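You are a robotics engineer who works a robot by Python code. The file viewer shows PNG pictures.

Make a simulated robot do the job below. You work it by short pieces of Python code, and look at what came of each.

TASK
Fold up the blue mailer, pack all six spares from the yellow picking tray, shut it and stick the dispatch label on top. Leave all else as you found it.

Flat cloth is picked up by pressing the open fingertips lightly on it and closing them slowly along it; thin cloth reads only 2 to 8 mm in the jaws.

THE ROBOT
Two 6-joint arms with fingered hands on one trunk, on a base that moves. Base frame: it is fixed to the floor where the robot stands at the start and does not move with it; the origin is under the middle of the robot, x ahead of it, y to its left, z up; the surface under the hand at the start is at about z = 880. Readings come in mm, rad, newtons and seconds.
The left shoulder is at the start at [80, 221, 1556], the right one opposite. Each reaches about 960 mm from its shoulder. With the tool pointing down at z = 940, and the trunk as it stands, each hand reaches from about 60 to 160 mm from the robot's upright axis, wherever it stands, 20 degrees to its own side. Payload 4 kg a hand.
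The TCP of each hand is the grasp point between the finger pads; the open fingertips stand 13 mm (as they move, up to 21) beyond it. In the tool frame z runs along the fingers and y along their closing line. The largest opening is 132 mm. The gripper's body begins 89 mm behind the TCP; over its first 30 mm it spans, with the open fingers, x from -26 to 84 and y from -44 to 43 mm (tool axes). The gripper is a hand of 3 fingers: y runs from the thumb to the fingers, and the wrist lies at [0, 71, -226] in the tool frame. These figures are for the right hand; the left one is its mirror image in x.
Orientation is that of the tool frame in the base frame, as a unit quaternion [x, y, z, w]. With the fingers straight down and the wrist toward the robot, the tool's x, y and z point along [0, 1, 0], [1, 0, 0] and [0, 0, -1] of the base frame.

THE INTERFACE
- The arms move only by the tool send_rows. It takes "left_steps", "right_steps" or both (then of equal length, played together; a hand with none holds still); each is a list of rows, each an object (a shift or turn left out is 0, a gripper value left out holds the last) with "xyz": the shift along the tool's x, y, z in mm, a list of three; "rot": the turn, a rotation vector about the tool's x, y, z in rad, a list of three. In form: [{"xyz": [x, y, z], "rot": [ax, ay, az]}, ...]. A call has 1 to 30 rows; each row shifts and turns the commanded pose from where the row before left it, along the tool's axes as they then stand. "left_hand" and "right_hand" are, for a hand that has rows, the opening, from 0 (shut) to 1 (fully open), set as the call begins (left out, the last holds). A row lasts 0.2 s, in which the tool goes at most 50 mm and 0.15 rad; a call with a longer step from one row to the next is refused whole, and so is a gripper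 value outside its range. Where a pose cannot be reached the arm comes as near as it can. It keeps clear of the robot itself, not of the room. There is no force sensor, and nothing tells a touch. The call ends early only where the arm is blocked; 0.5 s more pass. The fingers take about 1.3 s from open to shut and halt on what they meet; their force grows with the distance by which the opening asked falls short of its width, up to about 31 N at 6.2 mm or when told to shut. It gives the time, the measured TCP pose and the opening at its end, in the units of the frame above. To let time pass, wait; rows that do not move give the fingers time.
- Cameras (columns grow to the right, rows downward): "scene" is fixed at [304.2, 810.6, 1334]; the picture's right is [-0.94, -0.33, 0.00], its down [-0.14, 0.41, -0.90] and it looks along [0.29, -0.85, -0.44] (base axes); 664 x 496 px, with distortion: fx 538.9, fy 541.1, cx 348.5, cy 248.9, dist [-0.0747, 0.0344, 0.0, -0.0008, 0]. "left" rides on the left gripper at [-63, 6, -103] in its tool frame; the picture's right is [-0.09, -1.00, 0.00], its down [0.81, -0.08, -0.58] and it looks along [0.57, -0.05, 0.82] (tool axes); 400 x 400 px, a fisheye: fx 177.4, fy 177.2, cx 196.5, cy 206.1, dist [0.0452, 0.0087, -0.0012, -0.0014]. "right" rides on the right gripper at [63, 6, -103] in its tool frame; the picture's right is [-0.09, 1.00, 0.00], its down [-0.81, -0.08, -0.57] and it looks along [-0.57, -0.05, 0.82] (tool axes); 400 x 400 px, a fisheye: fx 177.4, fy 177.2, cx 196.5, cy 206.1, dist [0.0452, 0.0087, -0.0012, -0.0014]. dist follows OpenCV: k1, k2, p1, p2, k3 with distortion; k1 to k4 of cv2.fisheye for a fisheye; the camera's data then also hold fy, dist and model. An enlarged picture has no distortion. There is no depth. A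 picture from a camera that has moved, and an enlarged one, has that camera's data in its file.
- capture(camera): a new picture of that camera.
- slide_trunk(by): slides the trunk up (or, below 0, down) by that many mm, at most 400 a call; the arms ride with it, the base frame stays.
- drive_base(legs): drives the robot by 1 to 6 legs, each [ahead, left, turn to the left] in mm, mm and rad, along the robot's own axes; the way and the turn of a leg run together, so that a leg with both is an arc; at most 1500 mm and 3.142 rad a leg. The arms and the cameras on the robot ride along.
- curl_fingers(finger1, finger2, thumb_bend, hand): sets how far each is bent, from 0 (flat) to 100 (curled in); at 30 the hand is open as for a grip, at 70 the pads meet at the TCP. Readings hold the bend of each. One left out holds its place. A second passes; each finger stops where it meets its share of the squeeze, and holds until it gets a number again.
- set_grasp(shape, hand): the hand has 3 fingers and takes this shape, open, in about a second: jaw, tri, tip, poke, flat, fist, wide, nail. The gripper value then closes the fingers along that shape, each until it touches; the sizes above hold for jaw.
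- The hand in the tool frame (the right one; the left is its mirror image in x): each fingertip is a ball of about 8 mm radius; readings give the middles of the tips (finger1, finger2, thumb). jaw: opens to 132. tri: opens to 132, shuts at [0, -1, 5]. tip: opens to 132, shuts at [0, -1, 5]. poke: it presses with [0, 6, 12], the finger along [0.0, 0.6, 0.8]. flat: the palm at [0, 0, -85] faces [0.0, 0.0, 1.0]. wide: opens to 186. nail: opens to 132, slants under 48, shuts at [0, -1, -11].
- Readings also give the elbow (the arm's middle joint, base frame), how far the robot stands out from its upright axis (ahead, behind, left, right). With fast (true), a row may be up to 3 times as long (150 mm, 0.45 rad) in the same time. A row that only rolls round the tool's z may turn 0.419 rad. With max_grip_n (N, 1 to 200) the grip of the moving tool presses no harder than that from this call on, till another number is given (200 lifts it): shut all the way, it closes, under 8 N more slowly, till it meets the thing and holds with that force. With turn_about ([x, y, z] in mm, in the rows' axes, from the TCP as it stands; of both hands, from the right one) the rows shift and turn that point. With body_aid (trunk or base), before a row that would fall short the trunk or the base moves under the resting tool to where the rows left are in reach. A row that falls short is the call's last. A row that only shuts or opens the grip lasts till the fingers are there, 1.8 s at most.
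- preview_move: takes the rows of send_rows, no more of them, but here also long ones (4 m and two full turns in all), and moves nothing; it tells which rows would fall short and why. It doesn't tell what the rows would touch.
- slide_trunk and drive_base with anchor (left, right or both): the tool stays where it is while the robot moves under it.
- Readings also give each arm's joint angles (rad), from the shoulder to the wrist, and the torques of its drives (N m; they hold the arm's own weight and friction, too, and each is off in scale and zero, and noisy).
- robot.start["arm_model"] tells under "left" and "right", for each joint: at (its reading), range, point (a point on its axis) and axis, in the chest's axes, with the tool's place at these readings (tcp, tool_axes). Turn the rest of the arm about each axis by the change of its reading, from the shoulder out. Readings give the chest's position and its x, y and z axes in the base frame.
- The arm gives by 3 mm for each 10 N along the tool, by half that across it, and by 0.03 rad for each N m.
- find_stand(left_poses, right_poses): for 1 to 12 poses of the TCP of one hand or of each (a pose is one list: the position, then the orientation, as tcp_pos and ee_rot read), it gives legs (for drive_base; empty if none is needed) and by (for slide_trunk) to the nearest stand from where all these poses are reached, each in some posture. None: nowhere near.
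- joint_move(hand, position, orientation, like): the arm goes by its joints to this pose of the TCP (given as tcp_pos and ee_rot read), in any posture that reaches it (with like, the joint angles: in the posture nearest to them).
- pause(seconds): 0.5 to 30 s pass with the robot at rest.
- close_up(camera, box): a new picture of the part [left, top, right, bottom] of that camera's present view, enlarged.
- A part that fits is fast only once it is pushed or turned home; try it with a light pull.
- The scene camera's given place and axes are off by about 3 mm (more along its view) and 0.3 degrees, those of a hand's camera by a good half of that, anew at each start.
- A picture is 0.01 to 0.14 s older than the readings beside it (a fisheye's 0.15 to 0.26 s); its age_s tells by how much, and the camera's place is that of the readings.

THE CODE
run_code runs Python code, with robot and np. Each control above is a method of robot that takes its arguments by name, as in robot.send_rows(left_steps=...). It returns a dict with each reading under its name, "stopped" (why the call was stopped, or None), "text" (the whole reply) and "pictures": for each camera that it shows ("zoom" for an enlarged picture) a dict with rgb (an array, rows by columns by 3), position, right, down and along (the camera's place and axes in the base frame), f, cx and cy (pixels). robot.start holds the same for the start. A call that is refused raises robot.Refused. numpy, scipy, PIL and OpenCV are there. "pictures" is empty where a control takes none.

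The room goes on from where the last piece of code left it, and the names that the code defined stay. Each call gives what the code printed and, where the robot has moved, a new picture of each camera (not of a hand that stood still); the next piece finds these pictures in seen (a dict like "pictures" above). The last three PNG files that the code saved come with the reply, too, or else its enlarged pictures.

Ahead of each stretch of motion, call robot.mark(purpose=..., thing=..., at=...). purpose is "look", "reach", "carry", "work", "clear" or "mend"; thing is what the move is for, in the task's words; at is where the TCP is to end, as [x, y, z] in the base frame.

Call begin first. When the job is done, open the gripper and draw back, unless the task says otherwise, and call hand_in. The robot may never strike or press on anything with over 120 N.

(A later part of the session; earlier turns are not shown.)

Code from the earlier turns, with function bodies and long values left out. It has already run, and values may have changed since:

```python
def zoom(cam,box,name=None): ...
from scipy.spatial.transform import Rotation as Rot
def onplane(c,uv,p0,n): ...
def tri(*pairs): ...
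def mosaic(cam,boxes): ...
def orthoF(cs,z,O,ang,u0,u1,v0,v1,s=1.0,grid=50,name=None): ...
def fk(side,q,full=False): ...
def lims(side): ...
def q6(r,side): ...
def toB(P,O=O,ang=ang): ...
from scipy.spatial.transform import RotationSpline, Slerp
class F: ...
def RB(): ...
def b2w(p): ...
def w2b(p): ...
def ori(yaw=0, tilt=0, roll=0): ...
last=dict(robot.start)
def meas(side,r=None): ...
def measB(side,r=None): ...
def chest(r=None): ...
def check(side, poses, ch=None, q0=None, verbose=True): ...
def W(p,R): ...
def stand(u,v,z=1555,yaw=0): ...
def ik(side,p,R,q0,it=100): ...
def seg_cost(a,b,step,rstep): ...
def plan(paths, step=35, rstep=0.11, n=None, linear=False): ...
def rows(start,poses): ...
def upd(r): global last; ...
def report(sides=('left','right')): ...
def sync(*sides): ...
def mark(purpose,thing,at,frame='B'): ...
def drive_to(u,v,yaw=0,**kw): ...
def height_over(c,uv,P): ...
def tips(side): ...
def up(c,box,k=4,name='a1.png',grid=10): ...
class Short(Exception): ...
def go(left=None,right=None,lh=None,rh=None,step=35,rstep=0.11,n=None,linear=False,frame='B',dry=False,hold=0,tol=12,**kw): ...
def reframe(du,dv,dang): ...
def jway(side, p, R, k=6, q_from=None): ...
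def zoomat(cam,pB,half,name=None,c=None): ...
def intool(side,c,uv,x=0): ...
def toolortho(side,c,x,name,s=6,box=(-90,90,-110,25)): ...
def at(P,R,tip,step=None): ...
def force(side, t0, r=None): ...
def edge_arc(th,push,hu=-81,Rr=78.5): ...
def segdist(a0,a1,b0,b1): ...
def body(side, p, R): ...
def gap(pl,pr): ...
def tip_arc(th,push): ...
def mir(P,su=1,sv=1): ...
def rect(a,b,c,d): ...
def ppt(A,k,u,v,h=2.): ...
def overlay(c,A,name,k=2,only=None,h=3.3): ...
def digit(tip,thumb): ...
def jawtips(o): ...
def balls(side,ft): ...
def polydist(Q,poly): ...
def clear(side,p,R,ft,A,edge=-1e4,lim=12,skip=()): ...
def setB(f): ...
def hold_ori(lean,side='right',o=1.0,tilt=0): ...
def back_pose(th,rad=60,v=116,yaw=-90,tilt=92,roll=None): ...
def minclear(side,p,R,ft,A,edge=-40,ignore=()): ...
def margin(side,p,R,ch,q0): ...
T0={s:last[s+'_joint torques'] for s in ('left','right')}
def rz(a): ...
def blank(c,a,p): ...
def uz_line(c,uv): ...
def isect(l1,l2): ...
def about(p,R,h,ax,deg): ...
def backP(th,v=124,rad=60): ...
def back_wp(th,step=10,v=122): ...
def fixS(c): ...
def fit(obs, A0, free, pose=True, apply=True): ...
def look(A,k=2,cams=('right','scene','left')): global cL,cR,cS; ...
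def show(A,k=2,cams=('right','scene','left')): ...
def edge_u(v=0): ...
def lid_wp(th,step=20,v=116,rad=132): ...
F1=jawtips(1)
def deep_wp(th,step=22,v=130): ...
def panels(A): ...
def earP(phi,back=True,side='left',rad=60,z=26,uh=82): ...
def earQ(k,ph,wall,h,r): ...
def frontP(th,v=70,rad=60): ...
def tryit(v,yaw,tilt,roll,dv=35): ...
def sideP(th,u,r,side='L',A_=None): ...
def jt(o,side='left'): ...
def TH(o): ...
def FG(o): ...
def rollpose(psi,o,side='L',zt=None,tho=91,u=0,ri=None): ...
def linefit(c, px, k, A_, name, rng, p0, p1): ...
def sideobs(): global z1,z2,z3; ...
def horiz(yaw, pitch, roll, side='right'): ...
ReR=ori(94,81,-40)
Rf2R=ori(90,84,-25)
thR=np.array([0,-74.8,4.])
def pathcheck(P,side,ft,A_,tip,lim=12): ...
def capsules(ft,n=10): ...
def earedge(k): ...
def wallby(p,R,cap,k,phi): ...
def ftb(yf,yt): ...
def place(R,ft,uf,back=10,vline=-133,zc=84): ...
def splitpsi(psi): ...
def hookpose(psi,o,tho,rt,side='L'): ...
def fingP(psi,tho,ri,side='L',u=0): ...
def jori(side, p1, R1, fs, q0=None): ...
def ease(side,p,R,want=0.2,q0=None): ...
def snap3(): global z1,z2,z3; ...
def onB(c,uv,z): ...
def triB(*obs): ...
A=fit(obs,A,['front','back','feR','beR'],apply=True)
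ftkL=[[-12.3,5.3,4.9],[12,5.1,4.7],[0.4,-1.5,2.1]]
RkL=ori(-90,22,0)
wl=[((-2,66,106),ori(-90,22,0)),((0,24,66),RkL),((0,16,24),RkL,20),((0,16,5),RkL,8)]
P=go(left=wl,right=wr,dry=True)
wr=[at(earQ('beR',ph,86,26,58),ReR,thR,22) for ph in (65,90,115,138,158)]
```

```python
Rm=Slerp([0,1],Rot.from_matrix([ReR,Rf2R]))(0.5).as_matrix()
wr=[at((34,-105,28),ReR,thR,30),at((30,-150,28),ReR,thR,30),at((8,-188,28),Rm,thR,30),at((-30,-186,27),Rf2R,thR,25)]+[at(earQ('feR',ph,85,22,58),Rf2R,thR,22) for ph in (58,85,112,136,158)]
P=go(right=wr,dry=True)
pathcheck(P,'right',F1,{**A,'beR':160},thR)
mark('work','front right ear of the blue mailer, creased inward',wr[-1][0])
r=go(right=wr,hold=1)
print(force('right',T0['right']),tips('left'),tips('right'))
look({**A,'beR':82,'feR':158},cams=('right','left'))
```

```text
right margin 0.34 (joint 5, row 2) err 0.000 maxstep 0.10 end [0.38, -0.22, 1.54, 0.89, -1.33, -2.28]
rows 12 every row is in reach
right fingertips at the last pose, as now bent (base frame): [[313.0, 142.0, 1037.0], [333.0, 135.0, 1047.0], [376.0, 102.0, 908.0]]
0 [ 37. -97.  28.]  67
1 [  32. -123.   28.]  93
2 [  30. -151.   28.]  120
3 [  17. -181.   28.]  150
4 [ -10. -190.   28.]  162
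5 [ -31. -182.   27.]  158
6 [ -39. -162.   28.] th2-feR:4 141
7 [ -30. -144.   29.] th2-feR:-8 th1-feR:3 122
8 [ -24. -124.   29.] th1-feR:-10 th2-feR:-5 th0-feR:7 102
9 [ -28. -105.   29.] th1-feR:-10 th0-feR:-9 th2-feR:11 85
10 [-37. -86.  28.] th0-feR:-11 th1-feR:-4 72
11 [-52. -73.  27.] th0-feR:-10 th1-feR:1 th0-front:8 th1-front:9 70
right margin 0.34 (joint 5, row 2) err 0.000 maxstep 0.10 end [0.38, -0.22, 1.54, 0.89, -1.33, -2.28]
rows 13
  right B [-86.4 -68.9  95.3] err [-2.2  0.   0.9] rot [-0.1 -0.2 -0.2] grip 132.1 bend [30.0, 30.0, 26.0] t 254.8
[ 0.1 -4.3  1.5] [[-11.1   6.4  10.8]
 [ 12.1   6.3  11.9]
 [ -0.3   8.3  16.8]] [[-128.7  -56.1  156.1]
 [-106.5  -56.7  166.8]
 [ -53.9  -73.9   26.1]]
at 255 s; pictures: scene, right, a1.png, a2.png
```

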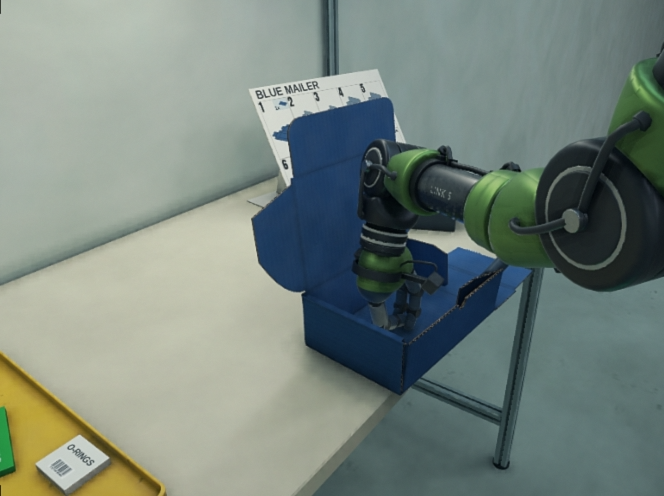

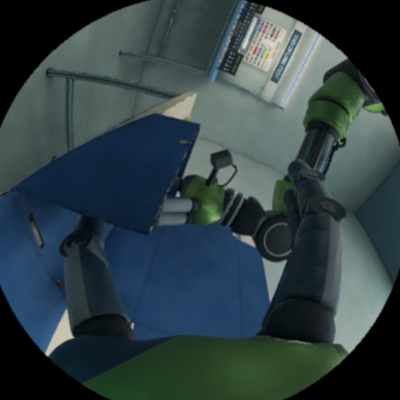

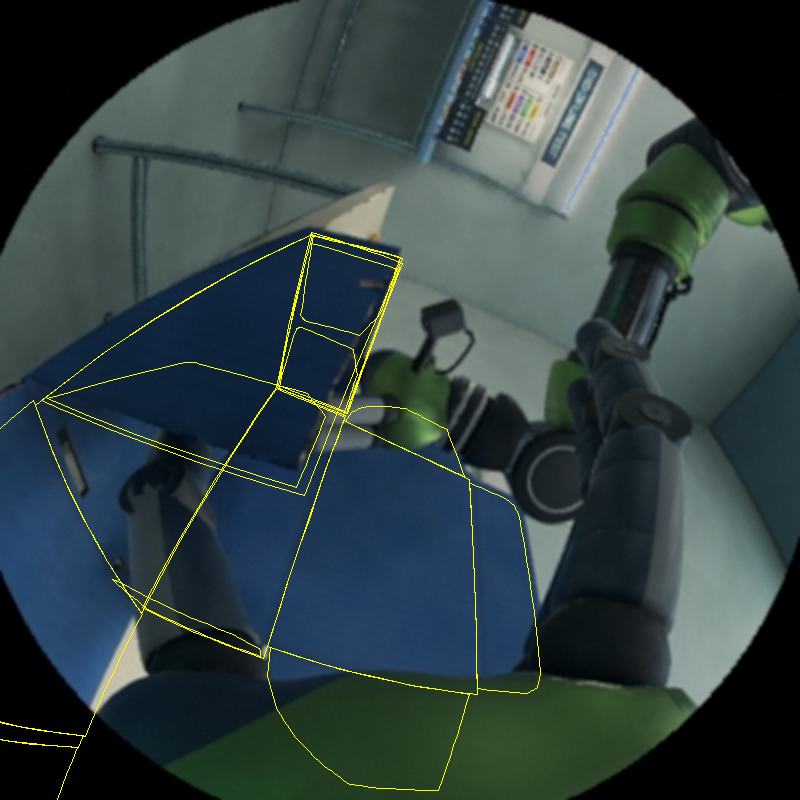

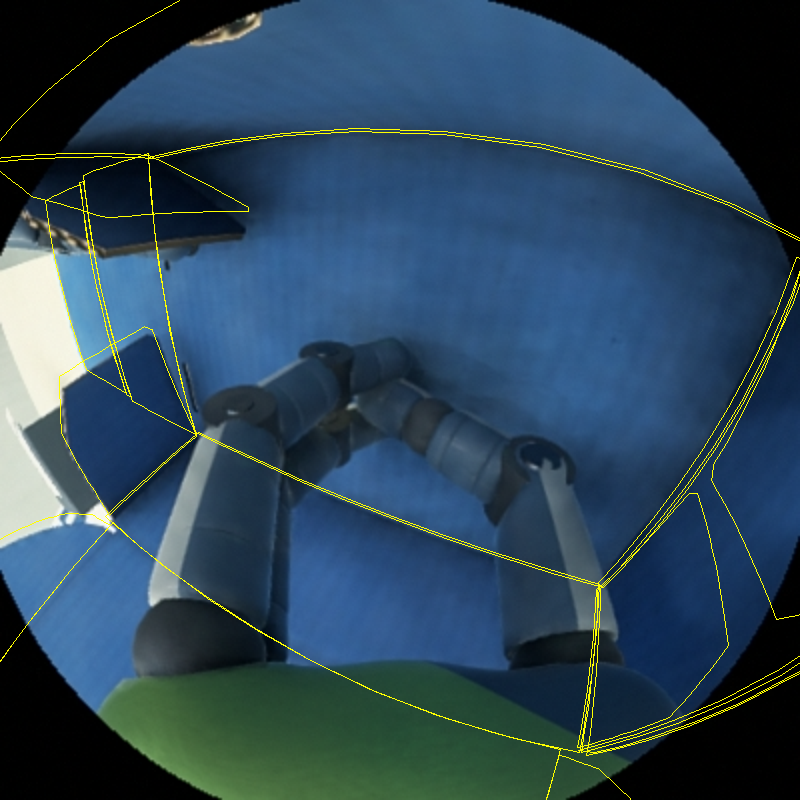

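```python
A.update(beR=80,feR=80)
Ru=ori(60,105,-10); Rv=ori(90,100,0)
def sl(Ra,Rb,t): return Slerp([0,1],Rot.from_matrix([Ra,Rb]))(t).as_matrix()
w1=[at((-33,-110,28),Rf2R,thR,30),at((-36,-158,30),sl(Rf2R,Ru,.15),thR,30),at((-75,-186,32),sl(Rf2R,Ru,.5),thR,30),at((-108,-196,12),sl(Rf2R,Ru,.85),thR,25),at((-104,-196,-20),Ru,thR,22),at((-67,-192,-20),Ru,thR,18)]
P=go(right=w1,dry=True); pathcheck(P,'right',F1,A,thR)
seq=[(0,-66,66,0),(20,-65,66,0),(40,-61,64,0.05),(58,-52,61,0.2),(72,-35,55,0.45),(83,-15,49,0.75),(90,0,45,1)]
q=check('right',P['right'],verbose=False)[-1]
w2=[at(sideP(th,u,r_,'R'),sl(Ru,Rv,t),thR,15) for th,u,r_,t in seq]
for (th,u,r_,t),w in zip(seq,w2):
    print(th,clear('right',w[0],w[1],F1,{**A,'oR':th,'beR':max(80,th),'feR':max(80,th)},edge=edge_u(-200)),gap(W((0,16,12),RkL),W(w[0],w[1])))
check('right',[W(w[0],w[1]) for w in w2],q0=q);
```

```text
right margin 0.35 (joint 4, row 6) err 0.000 maxstep 0.14 end [0.93, -0.02, 0.93, 1.08, -1.49, -2.46]
rows 11 every row is in reach
right fingertips at the last pose, as now bent (base frame): [[267.0, -1.0, 1001.0], [282.0, -19.0, 1006.0], [319.0, -5.0, 860.0]]
0 [-38. -98.  27.] th1-feR:-10 th2-feR:0 th0-feR:3 83
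1 [ -30. -125.   28.] th2-feR:-8 th1-feR:3 104
2 [ -34. -153.   30.] th2-feR:11 132
3 [ -48. -170.   31.]  154
4 [ -70. -184.   32.]  176
5 [ -91. -191.   28.]  193
6 [-107. -196.   15.]  204
7 [-107. -196.   -6.]  205
8 [-103. -196.  -20.]  204
9 [ -89. -195.  -20.]  197
10 [ -67. -192.  -20.] th1-sR:7 th2-sR:7 th1-iR:7 th1-oR:8 th2-iR:8 th2-oR:9 185
0 th1-sR:-6 th2-sR:-5 th1-iR:-5 th2-iR:-5 th2-oR:-3 th1-oR:-1 (184, 'fing', 'thumb')
20 th2-oR:0 th1-sR:2 th2-sR:2 th1-iR:2 th2-iR:2 th1-oR:4 (183, 'fing', 'thumb')
40 th2-oR:0 th2-sR:6 th1-oR:9 th1-sR:9 th1-iR:9 th2-iR:9 (174, 'fing', 'thumb')
58 th2-oR:0 th2-sR:11 (159, 'fing', 'thumb')
72 th2-oR:0 th2-feR:10 (141, 'fing', 'thumb')
83 th2-feR:0 th2-oR:0 (127, 'fing', 'thumb')
90 th2-oR:0 th2-beR:4 th2-feR:5 (119, 'fing', 'thumb')
right margin 0.30 (joint 4, row 6) err 0.000 maxstep 0.20 end [0.52, 0.26, 0.88, 0.91, -1.7, -2.16]
at 255 s; pictures: scene
```

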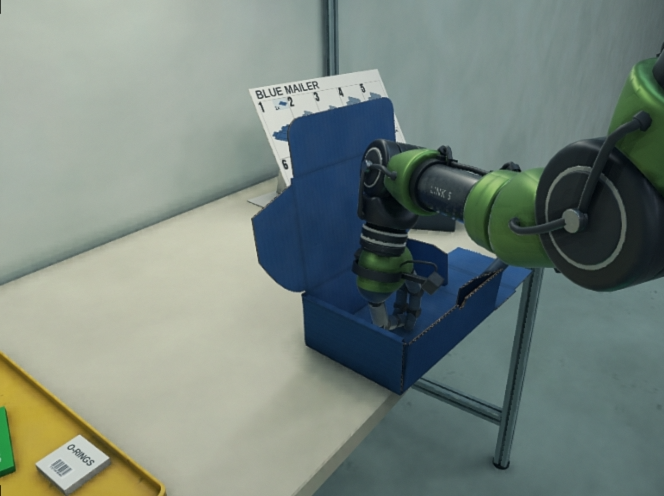

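```python
mark('reach','right side panel of the blue mailer, from below',w1[-1][0])
r=go(right=w1)
print(tips('right'))
look(A,cams=('right','left'))
```

```text
right margin 0.35 (joint 4, row 6) err 0.000 maxstep 0.14 end [0.93, -0.02, 0.93, 1.08, -1.49, -2.46]
rows 11
  right B [ -91.1 -205.4   53. ] err [-1.7  0.6  2.9] rot [ 0.2 -0.1  0. ] grip 132.1 bend [30.0, 30.0, 23.0] t 257.6
[[-119.9 -205.7  122.4]
 [ -99.2 -218.3  126.7]
 [ -68.6 -191.6  -17.4]]
at 258 s; pictures: scene, right, a1.png, a2.png
```

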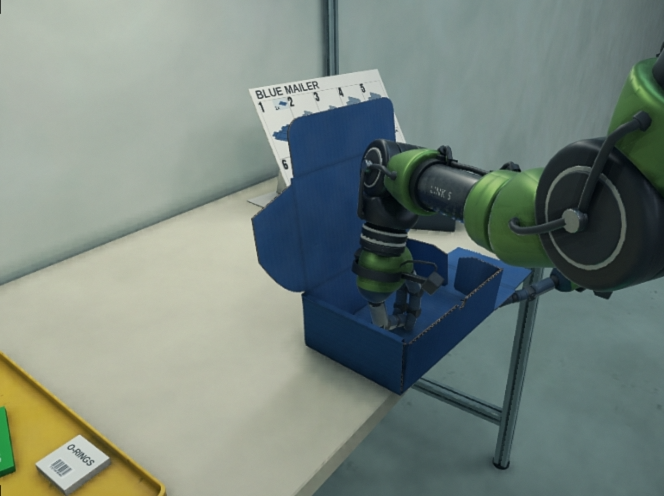

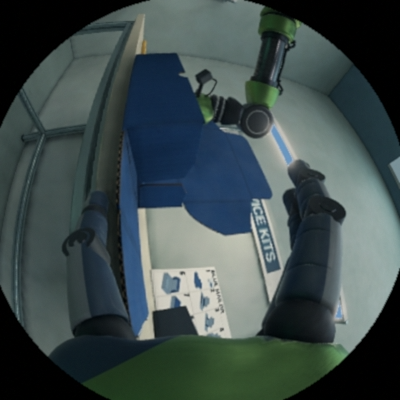

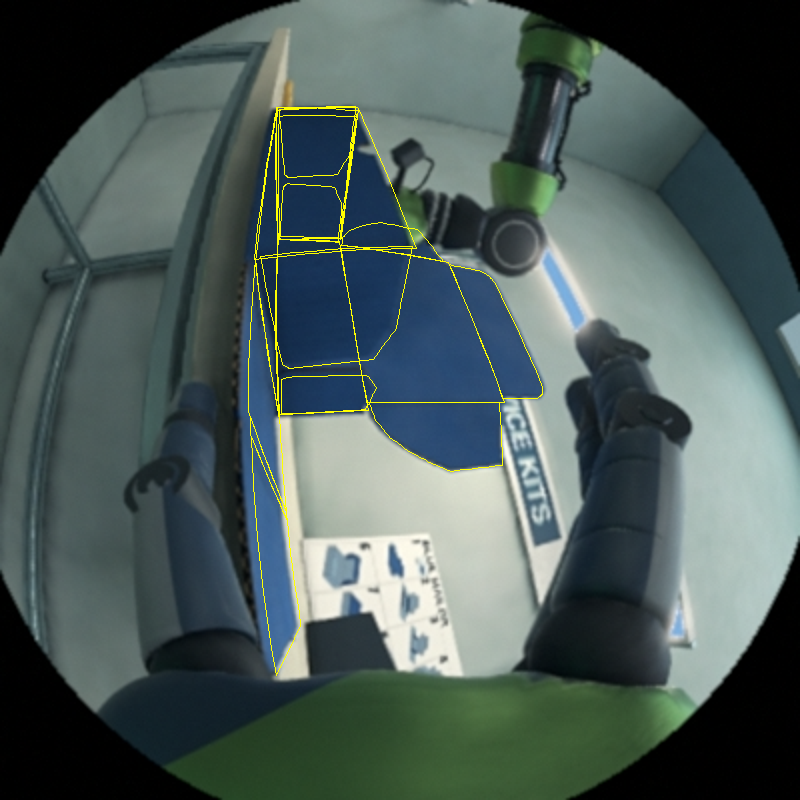

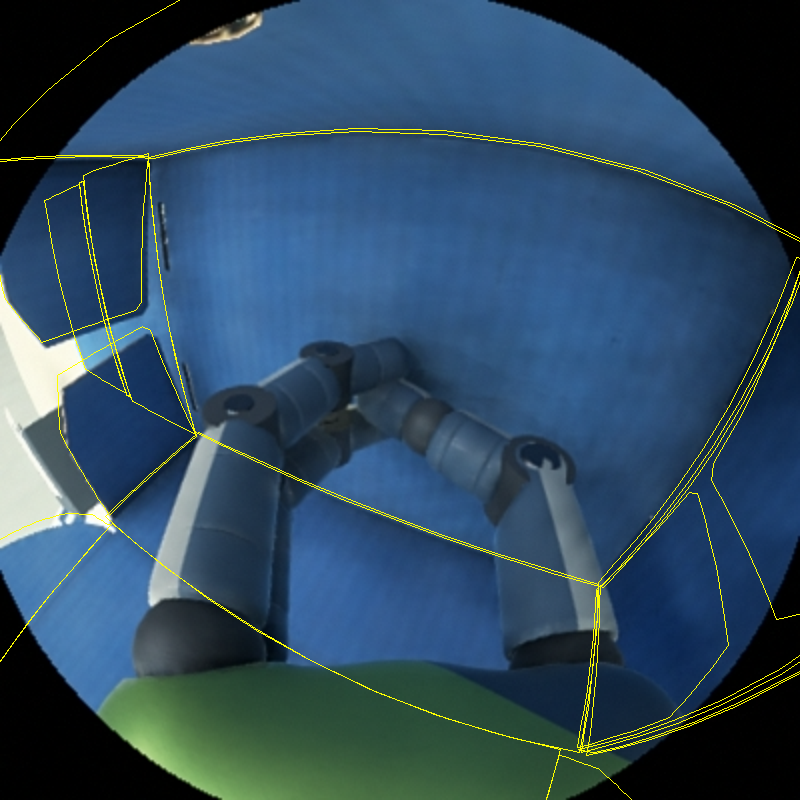

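```python
mark('work','right side of the blue mailer, raised',w2[-1][0])
T0['right']=last['right_joint torques']
r=go(right=w2[1:4])
print(force('right',T0['right']),tips('right'),tips('left'))
look({**A,'oR':58},cams=('right','left'))
```

```text
right margin 0.41 (joint 4, row 5) err 0.000 maxstep 0.08 end [0.79, -0.12, 1.3, 1.06, -1.59, -2.18]
rows 6
  right B [ -71.4 -182.6  121.3] err [-1.4 -0.8  1.6] rot [-0.2  0.5 -0. ] grip 131.0 bend [30.0, 30.0, 31.0] t 259.4
[-2.8 -3.  -3.3] [[ -96.7 -184.7  192.1]
 [ -74.6 -195.1  195.5]
 [ -54.5 -167.5   51.1]] [[-10.5   6.6  11.9]
 [ 12.4   7.5  12.7]
 [  0.3   8.5  17.9]]
at 259 s; pictures: scene, right, a1.png, a2.png
```

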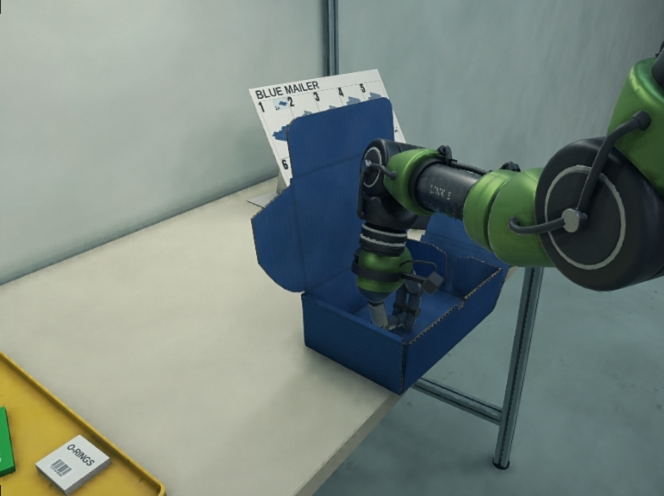

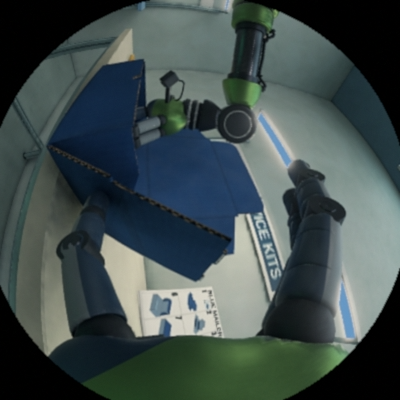

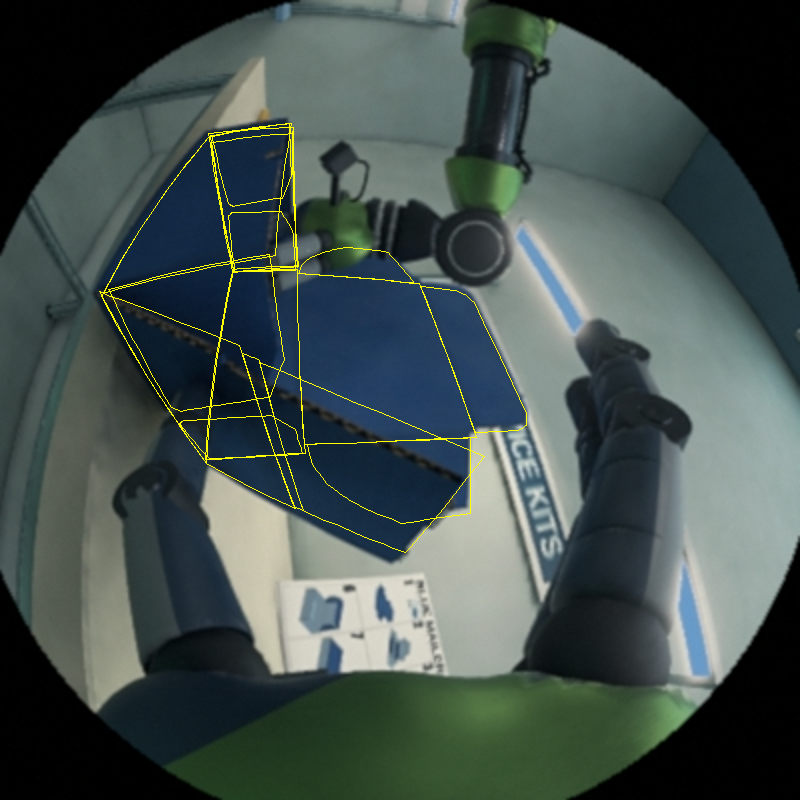

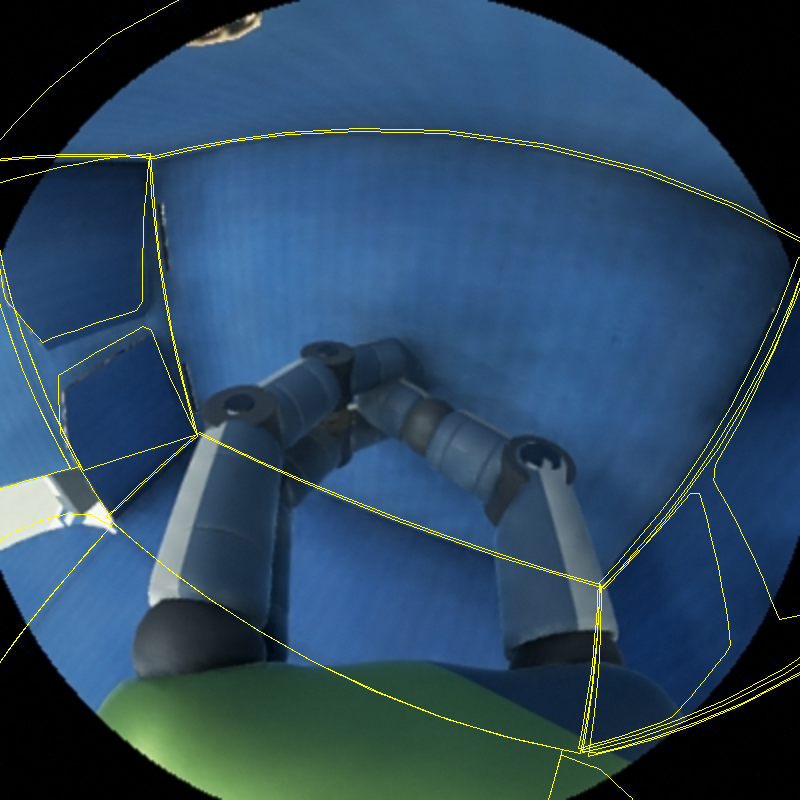

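```python
r=go(right=w2[4:])
print(force('right',T0['right']),tips('right'),tips('left'))
A.update(oR=90,beR=90,feR=90)
look(A)
for o in (0.6,):
    for psi in (10,30,50,70,90,110):
        T,tilt,ri,Aa=rollpose(psi,o,'R',zt=50,tho=90); print(o,psi,T,round(tilt),round(ri))
```

```text
right margin 0.30 (joint 4, row 5) err 0.000 maxstep 0.12 end [0.52, 0.26, 0.9, 0.91, -1.71, -2.15]
rows 6
  right B [  -1.  -152.8  120.9] err [-1.  -0.4  0.9] rot [-0.   0.5  0.1] grip 130.5 bend [30.0, 30.0, 31.0] t 261.2
[-2.3  4.9 -2.2] [[ -12.7 -160.8  194.7]
 [  11.9 -161.4  194.6]
 [  -0.9 -136.    48.6]] [[-10.1   6.9  11.9]
 [ 12.8   7.9  12.7]
 [  0.7   8.9  17.9]]
0.6 10 [   0.  -135.5   52. ] 84 58
0.6 30 [   0.  -135.5   52. ] 71 57
0.6 50 [   0.  -135.5   52. ] 58 59
0.6 70 [   0.  -135.5   52. ] 44 63
0.6 90 [   0.  -135.5   52. ] 28 71
0.6 110 [   0.  -135.5   52. ] 9 81
at 261 s; pictures: scene, right, a1.png, a2.png, a3.png
```

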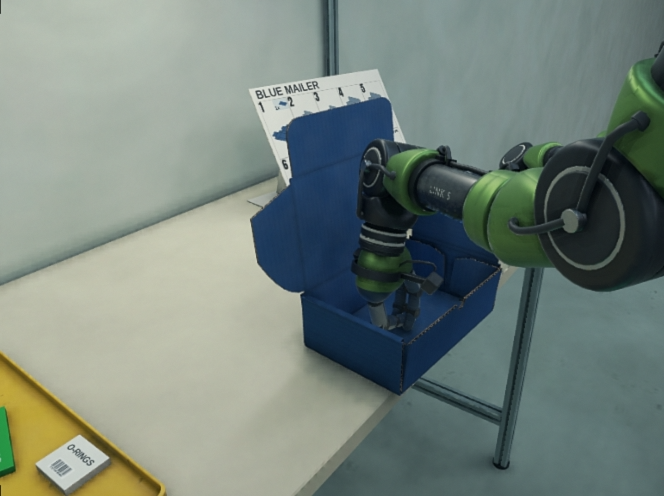

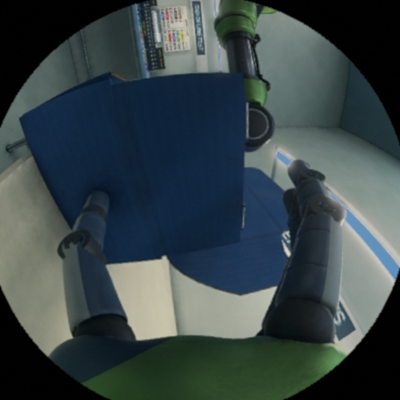

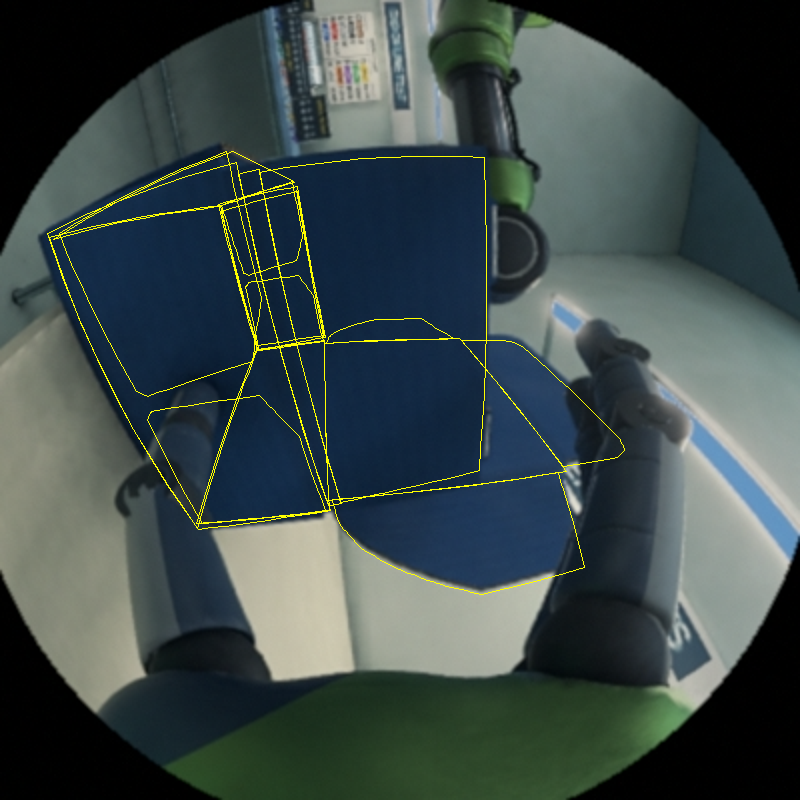

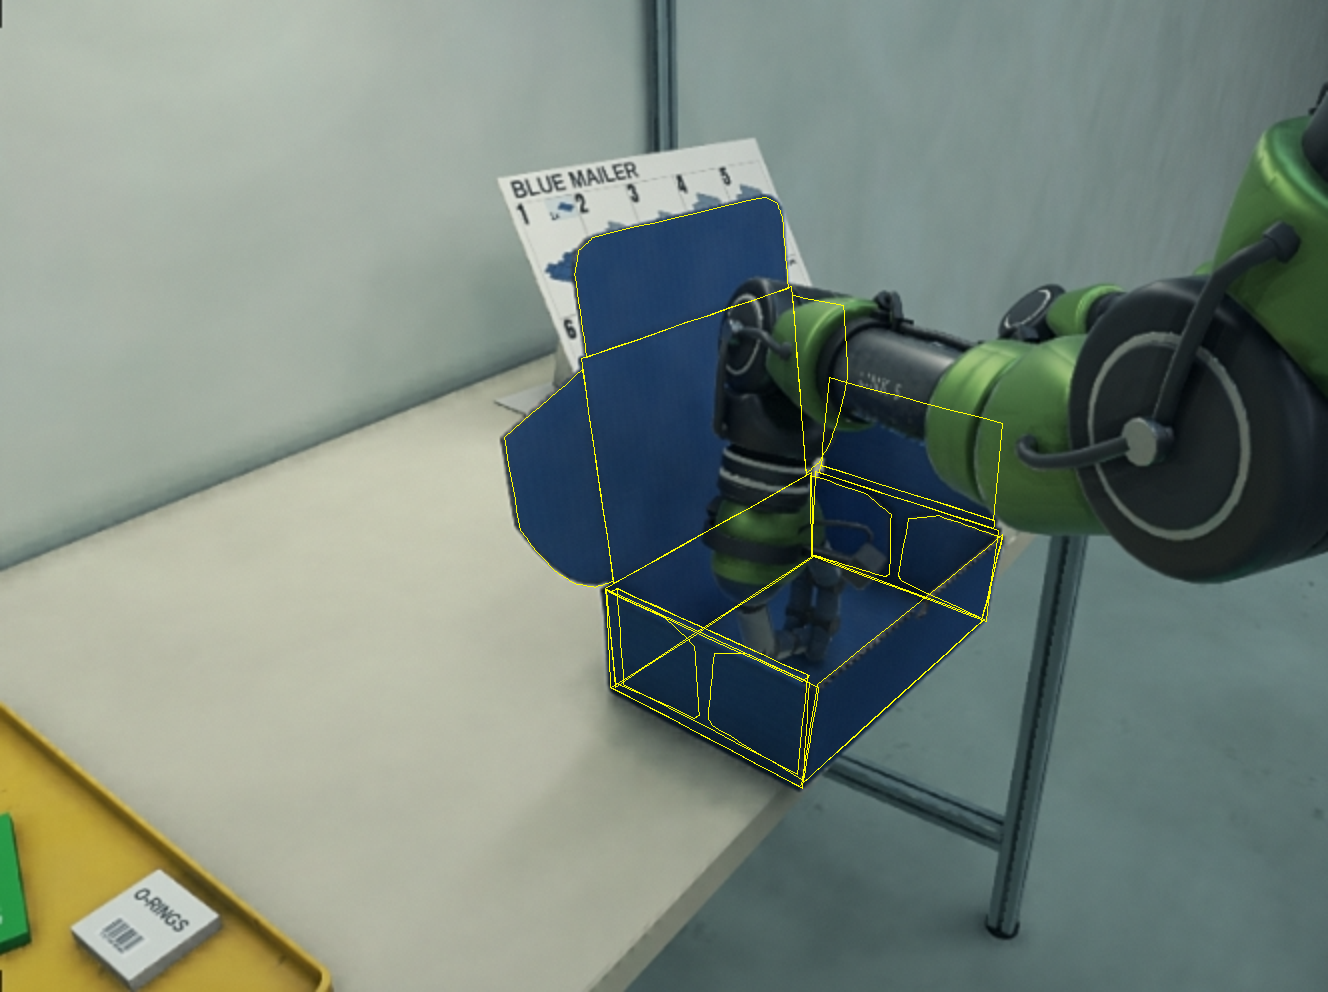

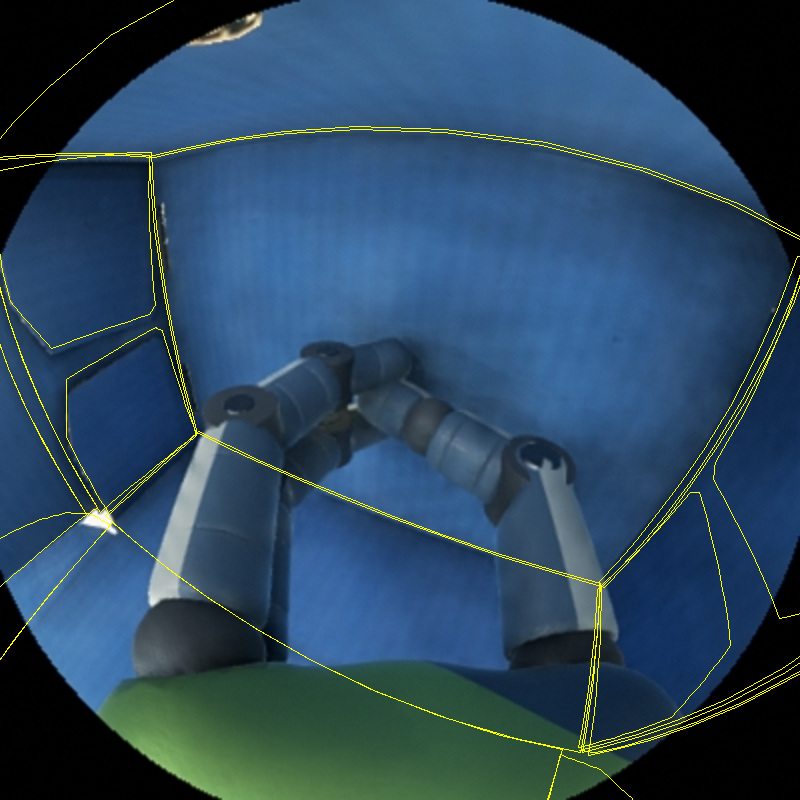

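```python
TV=-136.0
mark('work','right inner wall of the blue mailer, rolled over the ears',(0,-110,75))
r=go(right=[at((0,TV,50),ori(90,99,0),TH(0.6),9)],rh=0.6,n=3)
w=[at((0,TV,51),ori(90,t,0),TH(0.6),15) for t in (84,70,57)]
r=go(right=w,rstep=0.1)
print(force('right',T0['right']),tips('right'),tips('left'))
look({**A,'sR':25,'iR':25},cams=('right','left'))
```

```text
right margin 0.32 (joint 4, row 0) err 0.000 maxstep 0.04 end [0.51, 0.29, 0.78, 0.89, -1.64, -2.21]
rows 3
  right B [  -0.2 -147.2   98.9] err [-0.2  0.4  1.7] rot [-0.2 -0.   0.2] grip 40.5 bend [59.0, 59.0, 59.0] t 262.6
right margin 0.36 (joint 4, row 7) err 0.000 maxstep 0.14 end [0.23, 0.03, 1.57, 0.29, -1.65, -1.71]
rows 8
  right B [  -0.  -111.5   95.9] err [-0.   1.5  2.1] rot [ 0.5  0.1 -0.1] grip 81.0 bend [45.0, 45.0, 46.0] t 264.9
[-1.5  5.5 -3.2] [[ -11.5  -80.   135.9]
 [  11.9  -80.6  134.8]
 [  -0.5 -134.    52.5]] [[-10.1   8.5  13.1]
 [ 13.    8.3  13. ]
 [  0.9   9.3  18.3]]
at 265 s; pictures: scene, right, a1.png, a2.png
```

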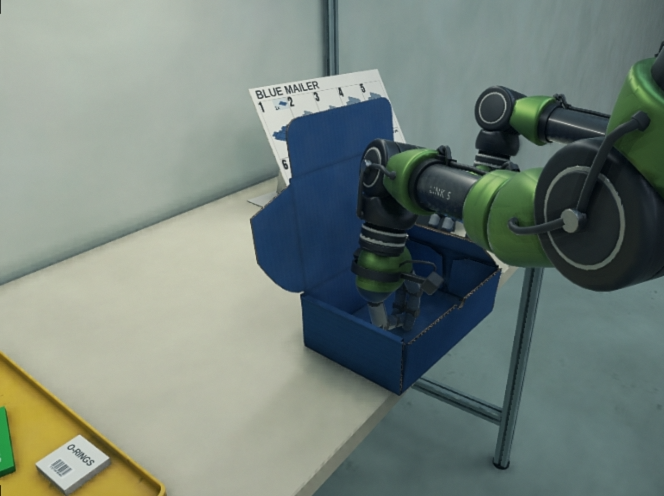

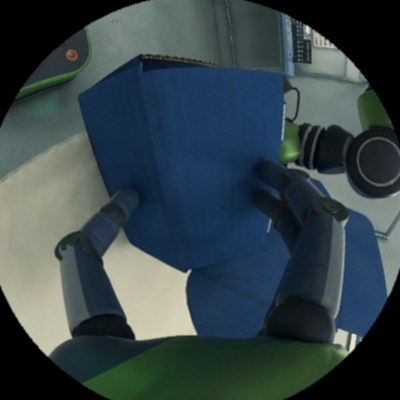

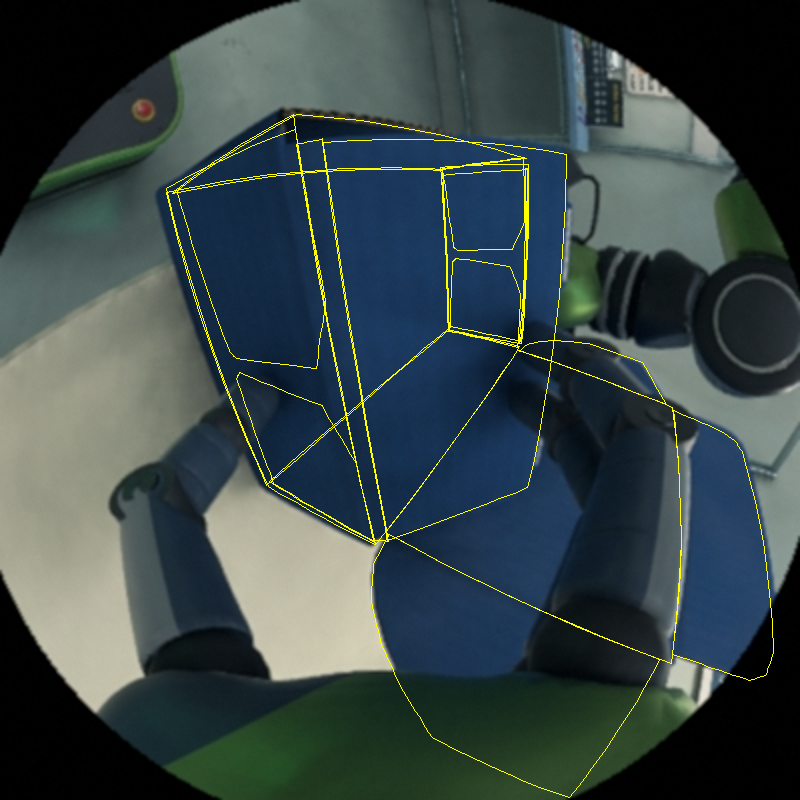

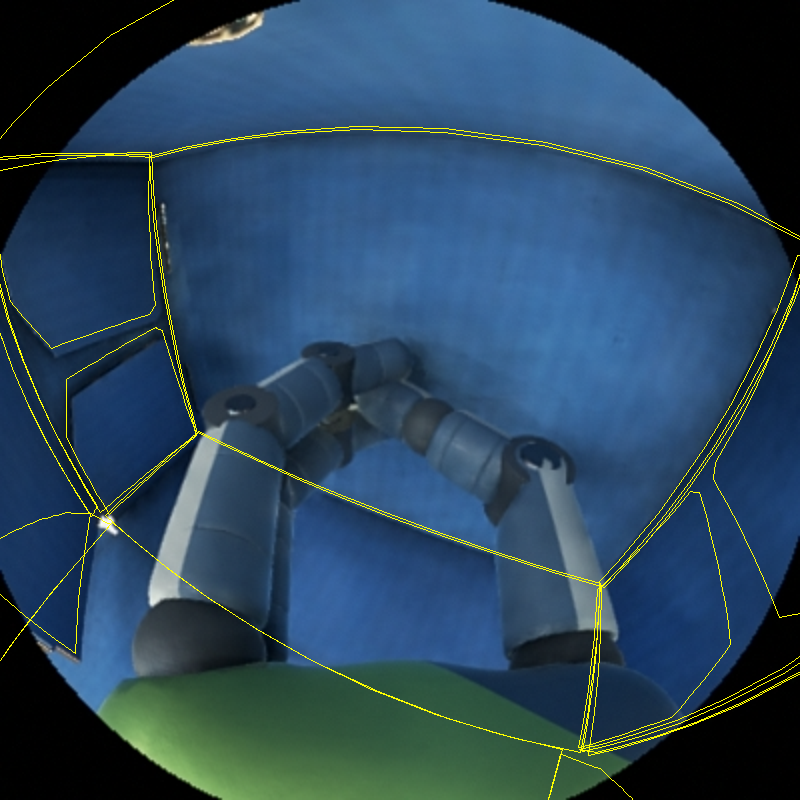

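```python
TV=-137.5
r=go(right=[at((0,TV,46),ori(90,45,0),TH(0.6),15)],rstep=0.08)
r=upd(robot.curl_fingers(finger1=62,finger2=62,hand='right'))
print(r['right_bend'],r['right_fingertips'],force('right',T0['right']),tips('right'),tips('left'))
look({**A,'sR':42,'iR':42},cams=('right','left'))
```

```text
right margin 0.35 (joint 4, row 2) err 0.000 maxstep 0.07 end [0.11, 0.02, 1.64, 0.09, -1.66, -1.6]
rows 3
  right B [  -0.3 -104.9   86.2] err [-0.3  1.2  3.1] rot [ 0.2  0.2 -0.1] grip 78.6 bend [46.0, 47.0, 46.0] t 266.1
[67.0, 61.0, 46.0] [[11.9, 14.4, 4.3], [-11.3, 22.7, 4.1], [0.3, -48.7, 4.3]] [-1.3  5.5 -4.5] [[ -12.7  -91.8   93.4]
 [  10.6  -86.1   99.4]
 [  -1.2 -136.3   48.6]] [[-10.1   8.5  13.1]
 [ 13.    8.3  13. ]
 [  0.9   9.3  18.3]]
at 268 s; pictures: scene, right, a1.png, a2.png
```

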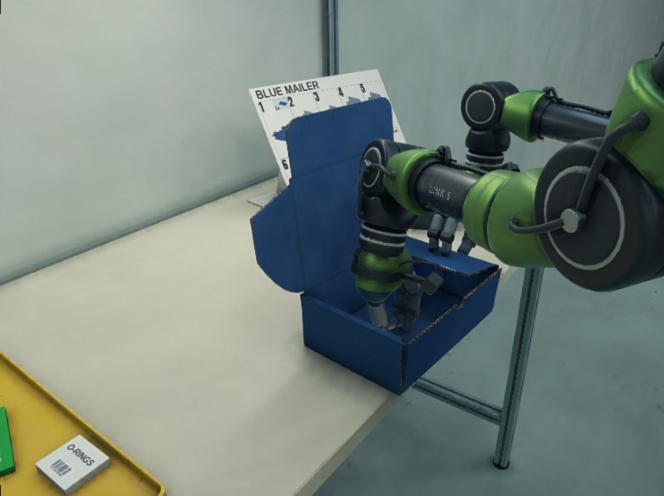

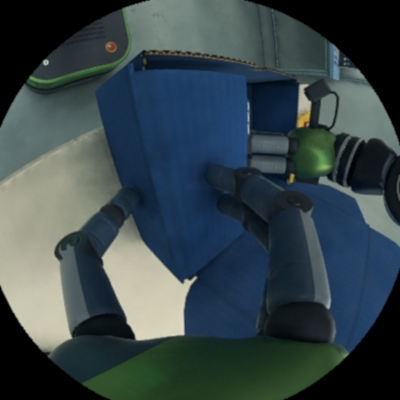

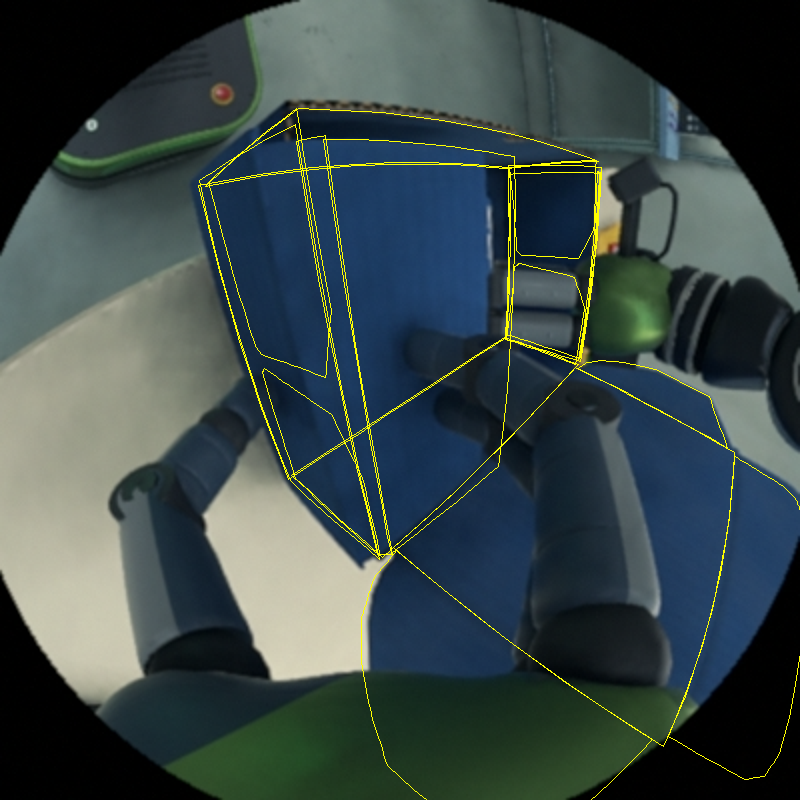

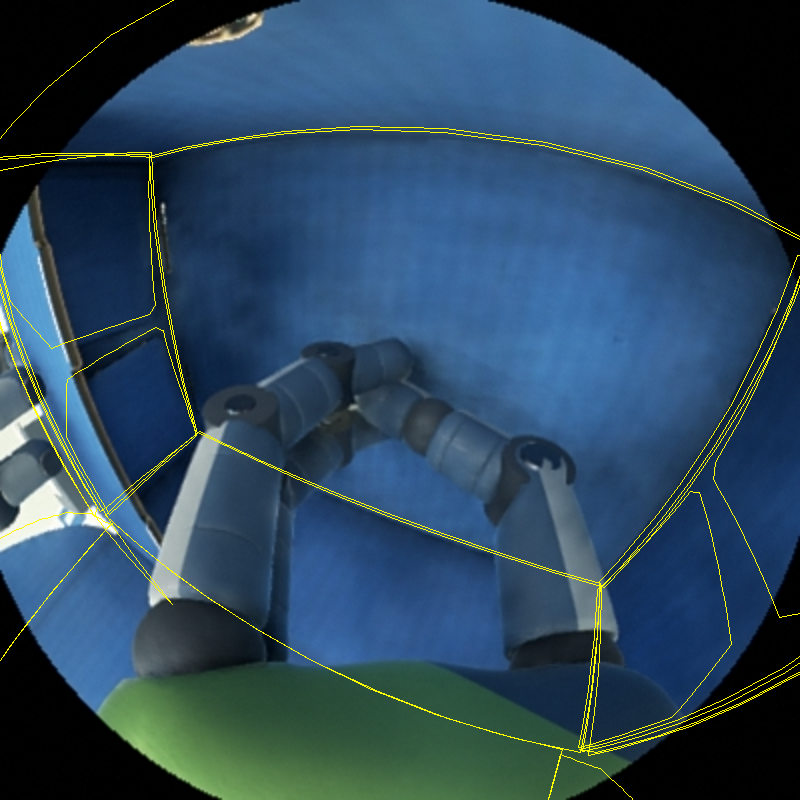

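```python
z1=zoom('left',[5,75,125,275],'z1.png')
z2=zoom('right',[100,35,220,155],'z2.png')
z3=zoom('scene',[390,225,520,322],'z3.png')
print(last['right_bend'])
```

```text
[67.0, 61.0, 46.0]
at 268 s; pictures: z1.png, z2.png, z3.png
```

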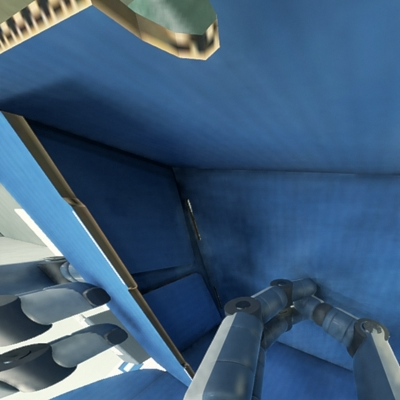

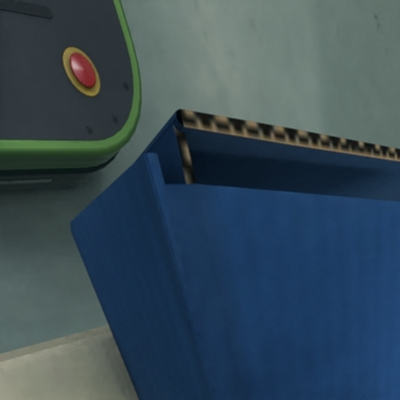

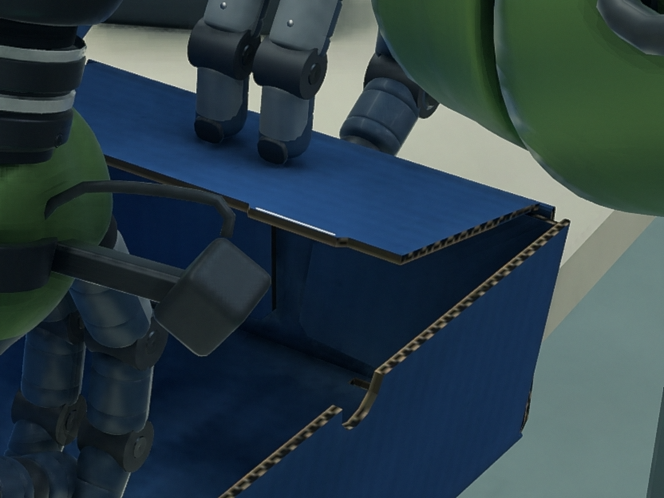

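```python
obs=[(z3,1,(275,308),'beR',88,-201,1.5),(z1,1,(198,271),'beR',88,-201),(z1,1,(192,259),'feR',-88,-201),
     (z3,1,(402,261),'iR',-77,-290,1.5),(z3,1,(550,206),'oR',-81,-206,0),(z2,1,(148,153),'oR',-81,-206,0),(z2,1,(178,111),'front',-160,-123,0),(z3,1,(570,223),'front',-160,-123,0),
     (z2,1,(71,222),'oR',-81,-127,0),(z1,1,(188,200),'base',-59,-120.5),(z1,1,(200,239),'base',-26,-120.5),(z3,1,(90,61),'oR',81,-206,0)]
A2=fit(obs,{**A,'sR':45,'iR':45},['front','feR','beR','oR','iR'],apply=False)
```

```text
pose [-2.3  2.7  1.6] {'back': 86.1, 'lid': -4.0, 'beL': 90, 'wL': 0.6, 'front': 84.4, 'feL': 90, 'oL': 90, 'sL': 90, 'iL': 90, 'feR': 89.6, 'beR': 88.3, 'oR': 87.9, 'sR': 45, 'iR': 42.3} res [1.8 2.6 3.5 3.8 2.7 5.  2.2 0.7 4.  2.  1.1 1.1]
at 268 s; pictures: none, as the robot has not moved
```

```python
thc=np.array([0,-48.7,4.3])
w=[at((0,-137,37),ori(90,40,0),thc,6),at((0,-136.5,27),ori(90,32,0),thc,6)]
P=go(right=w,rstep=0.05,dry=True); pathcheck(P,'right',last['right_fingertips'],{**A,'sR':65,'iR':65},np.array(last['right_fingertips'][0]))
r=go(right=w,rstep=0.05)
print(r['right_bend'],force('right',T0['right']),tips('right'),tips('left'))
look({**A,'sR':65,'iR':65},cams=('right','left'))
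```

```text
right margin 0.35 (joint 4, row 0) err 0.000 maxstep 0.05 end [-0.04, 0.03, 1.61, -0.14, -1.65, -1.47]
rows 5 every row is in reach
right fingertips at the last pose, as now bent (base frame): [[413.0, 87.0, 947.0], [434.0, 76.0, 946.0], [401.0, 23.0, 908.0]]
0 [-12. -91.  84.] th2-oR:2 th2-feR:6 th2-beR:6 f12-iR:8 59
1 [-12. -89.  78.] th2-oR:2 f12-iR:5 th2-feR:6 th2-beR:6 54
2 [-12. -87.  72.] th2-oR:1 f12-iR:2 th2-feR:5 th2-beR:5 f22-iR:10 50
3 [-12. -85.  66.] f12-iR:-2 th2-oR:1 th2-feR:5 th2-beR:5 f22-iR:7 45
4 [-12. -83.  60.] f12-iR:-5 th2-oR:1 f22-iR:3 th2-feR:5 th2-beR:5 41
right margin 0.35 (joint 4, row 0) err 0.000 maxstep 0.05 end [-0.04, 0.03, 1.61, -0.14, -1.65, -1.47]
rows 5
  right B [ -1.1 -95.4  57.9] err [-1.1  2.1  1.4] rot [-0.1 -0.2 -0. ] grip 56.4 bend [62.0, 65.0, 46.0] t 269.4
[62.0, 65.0, 46.0] [-1.8  5.6 -2.8] [[ -12.9  -74.4   63.1]
 [  10.9  -79.4   64.6]
 [  -1.3 -134.5   28.5]] [[-10.2   8.6  13.1]
 [ 12.9   8.4  13. ]
 [  0.8   9.4  18.3]]
at 269 s; pictures: scene, right, a1.png, a2.png
```

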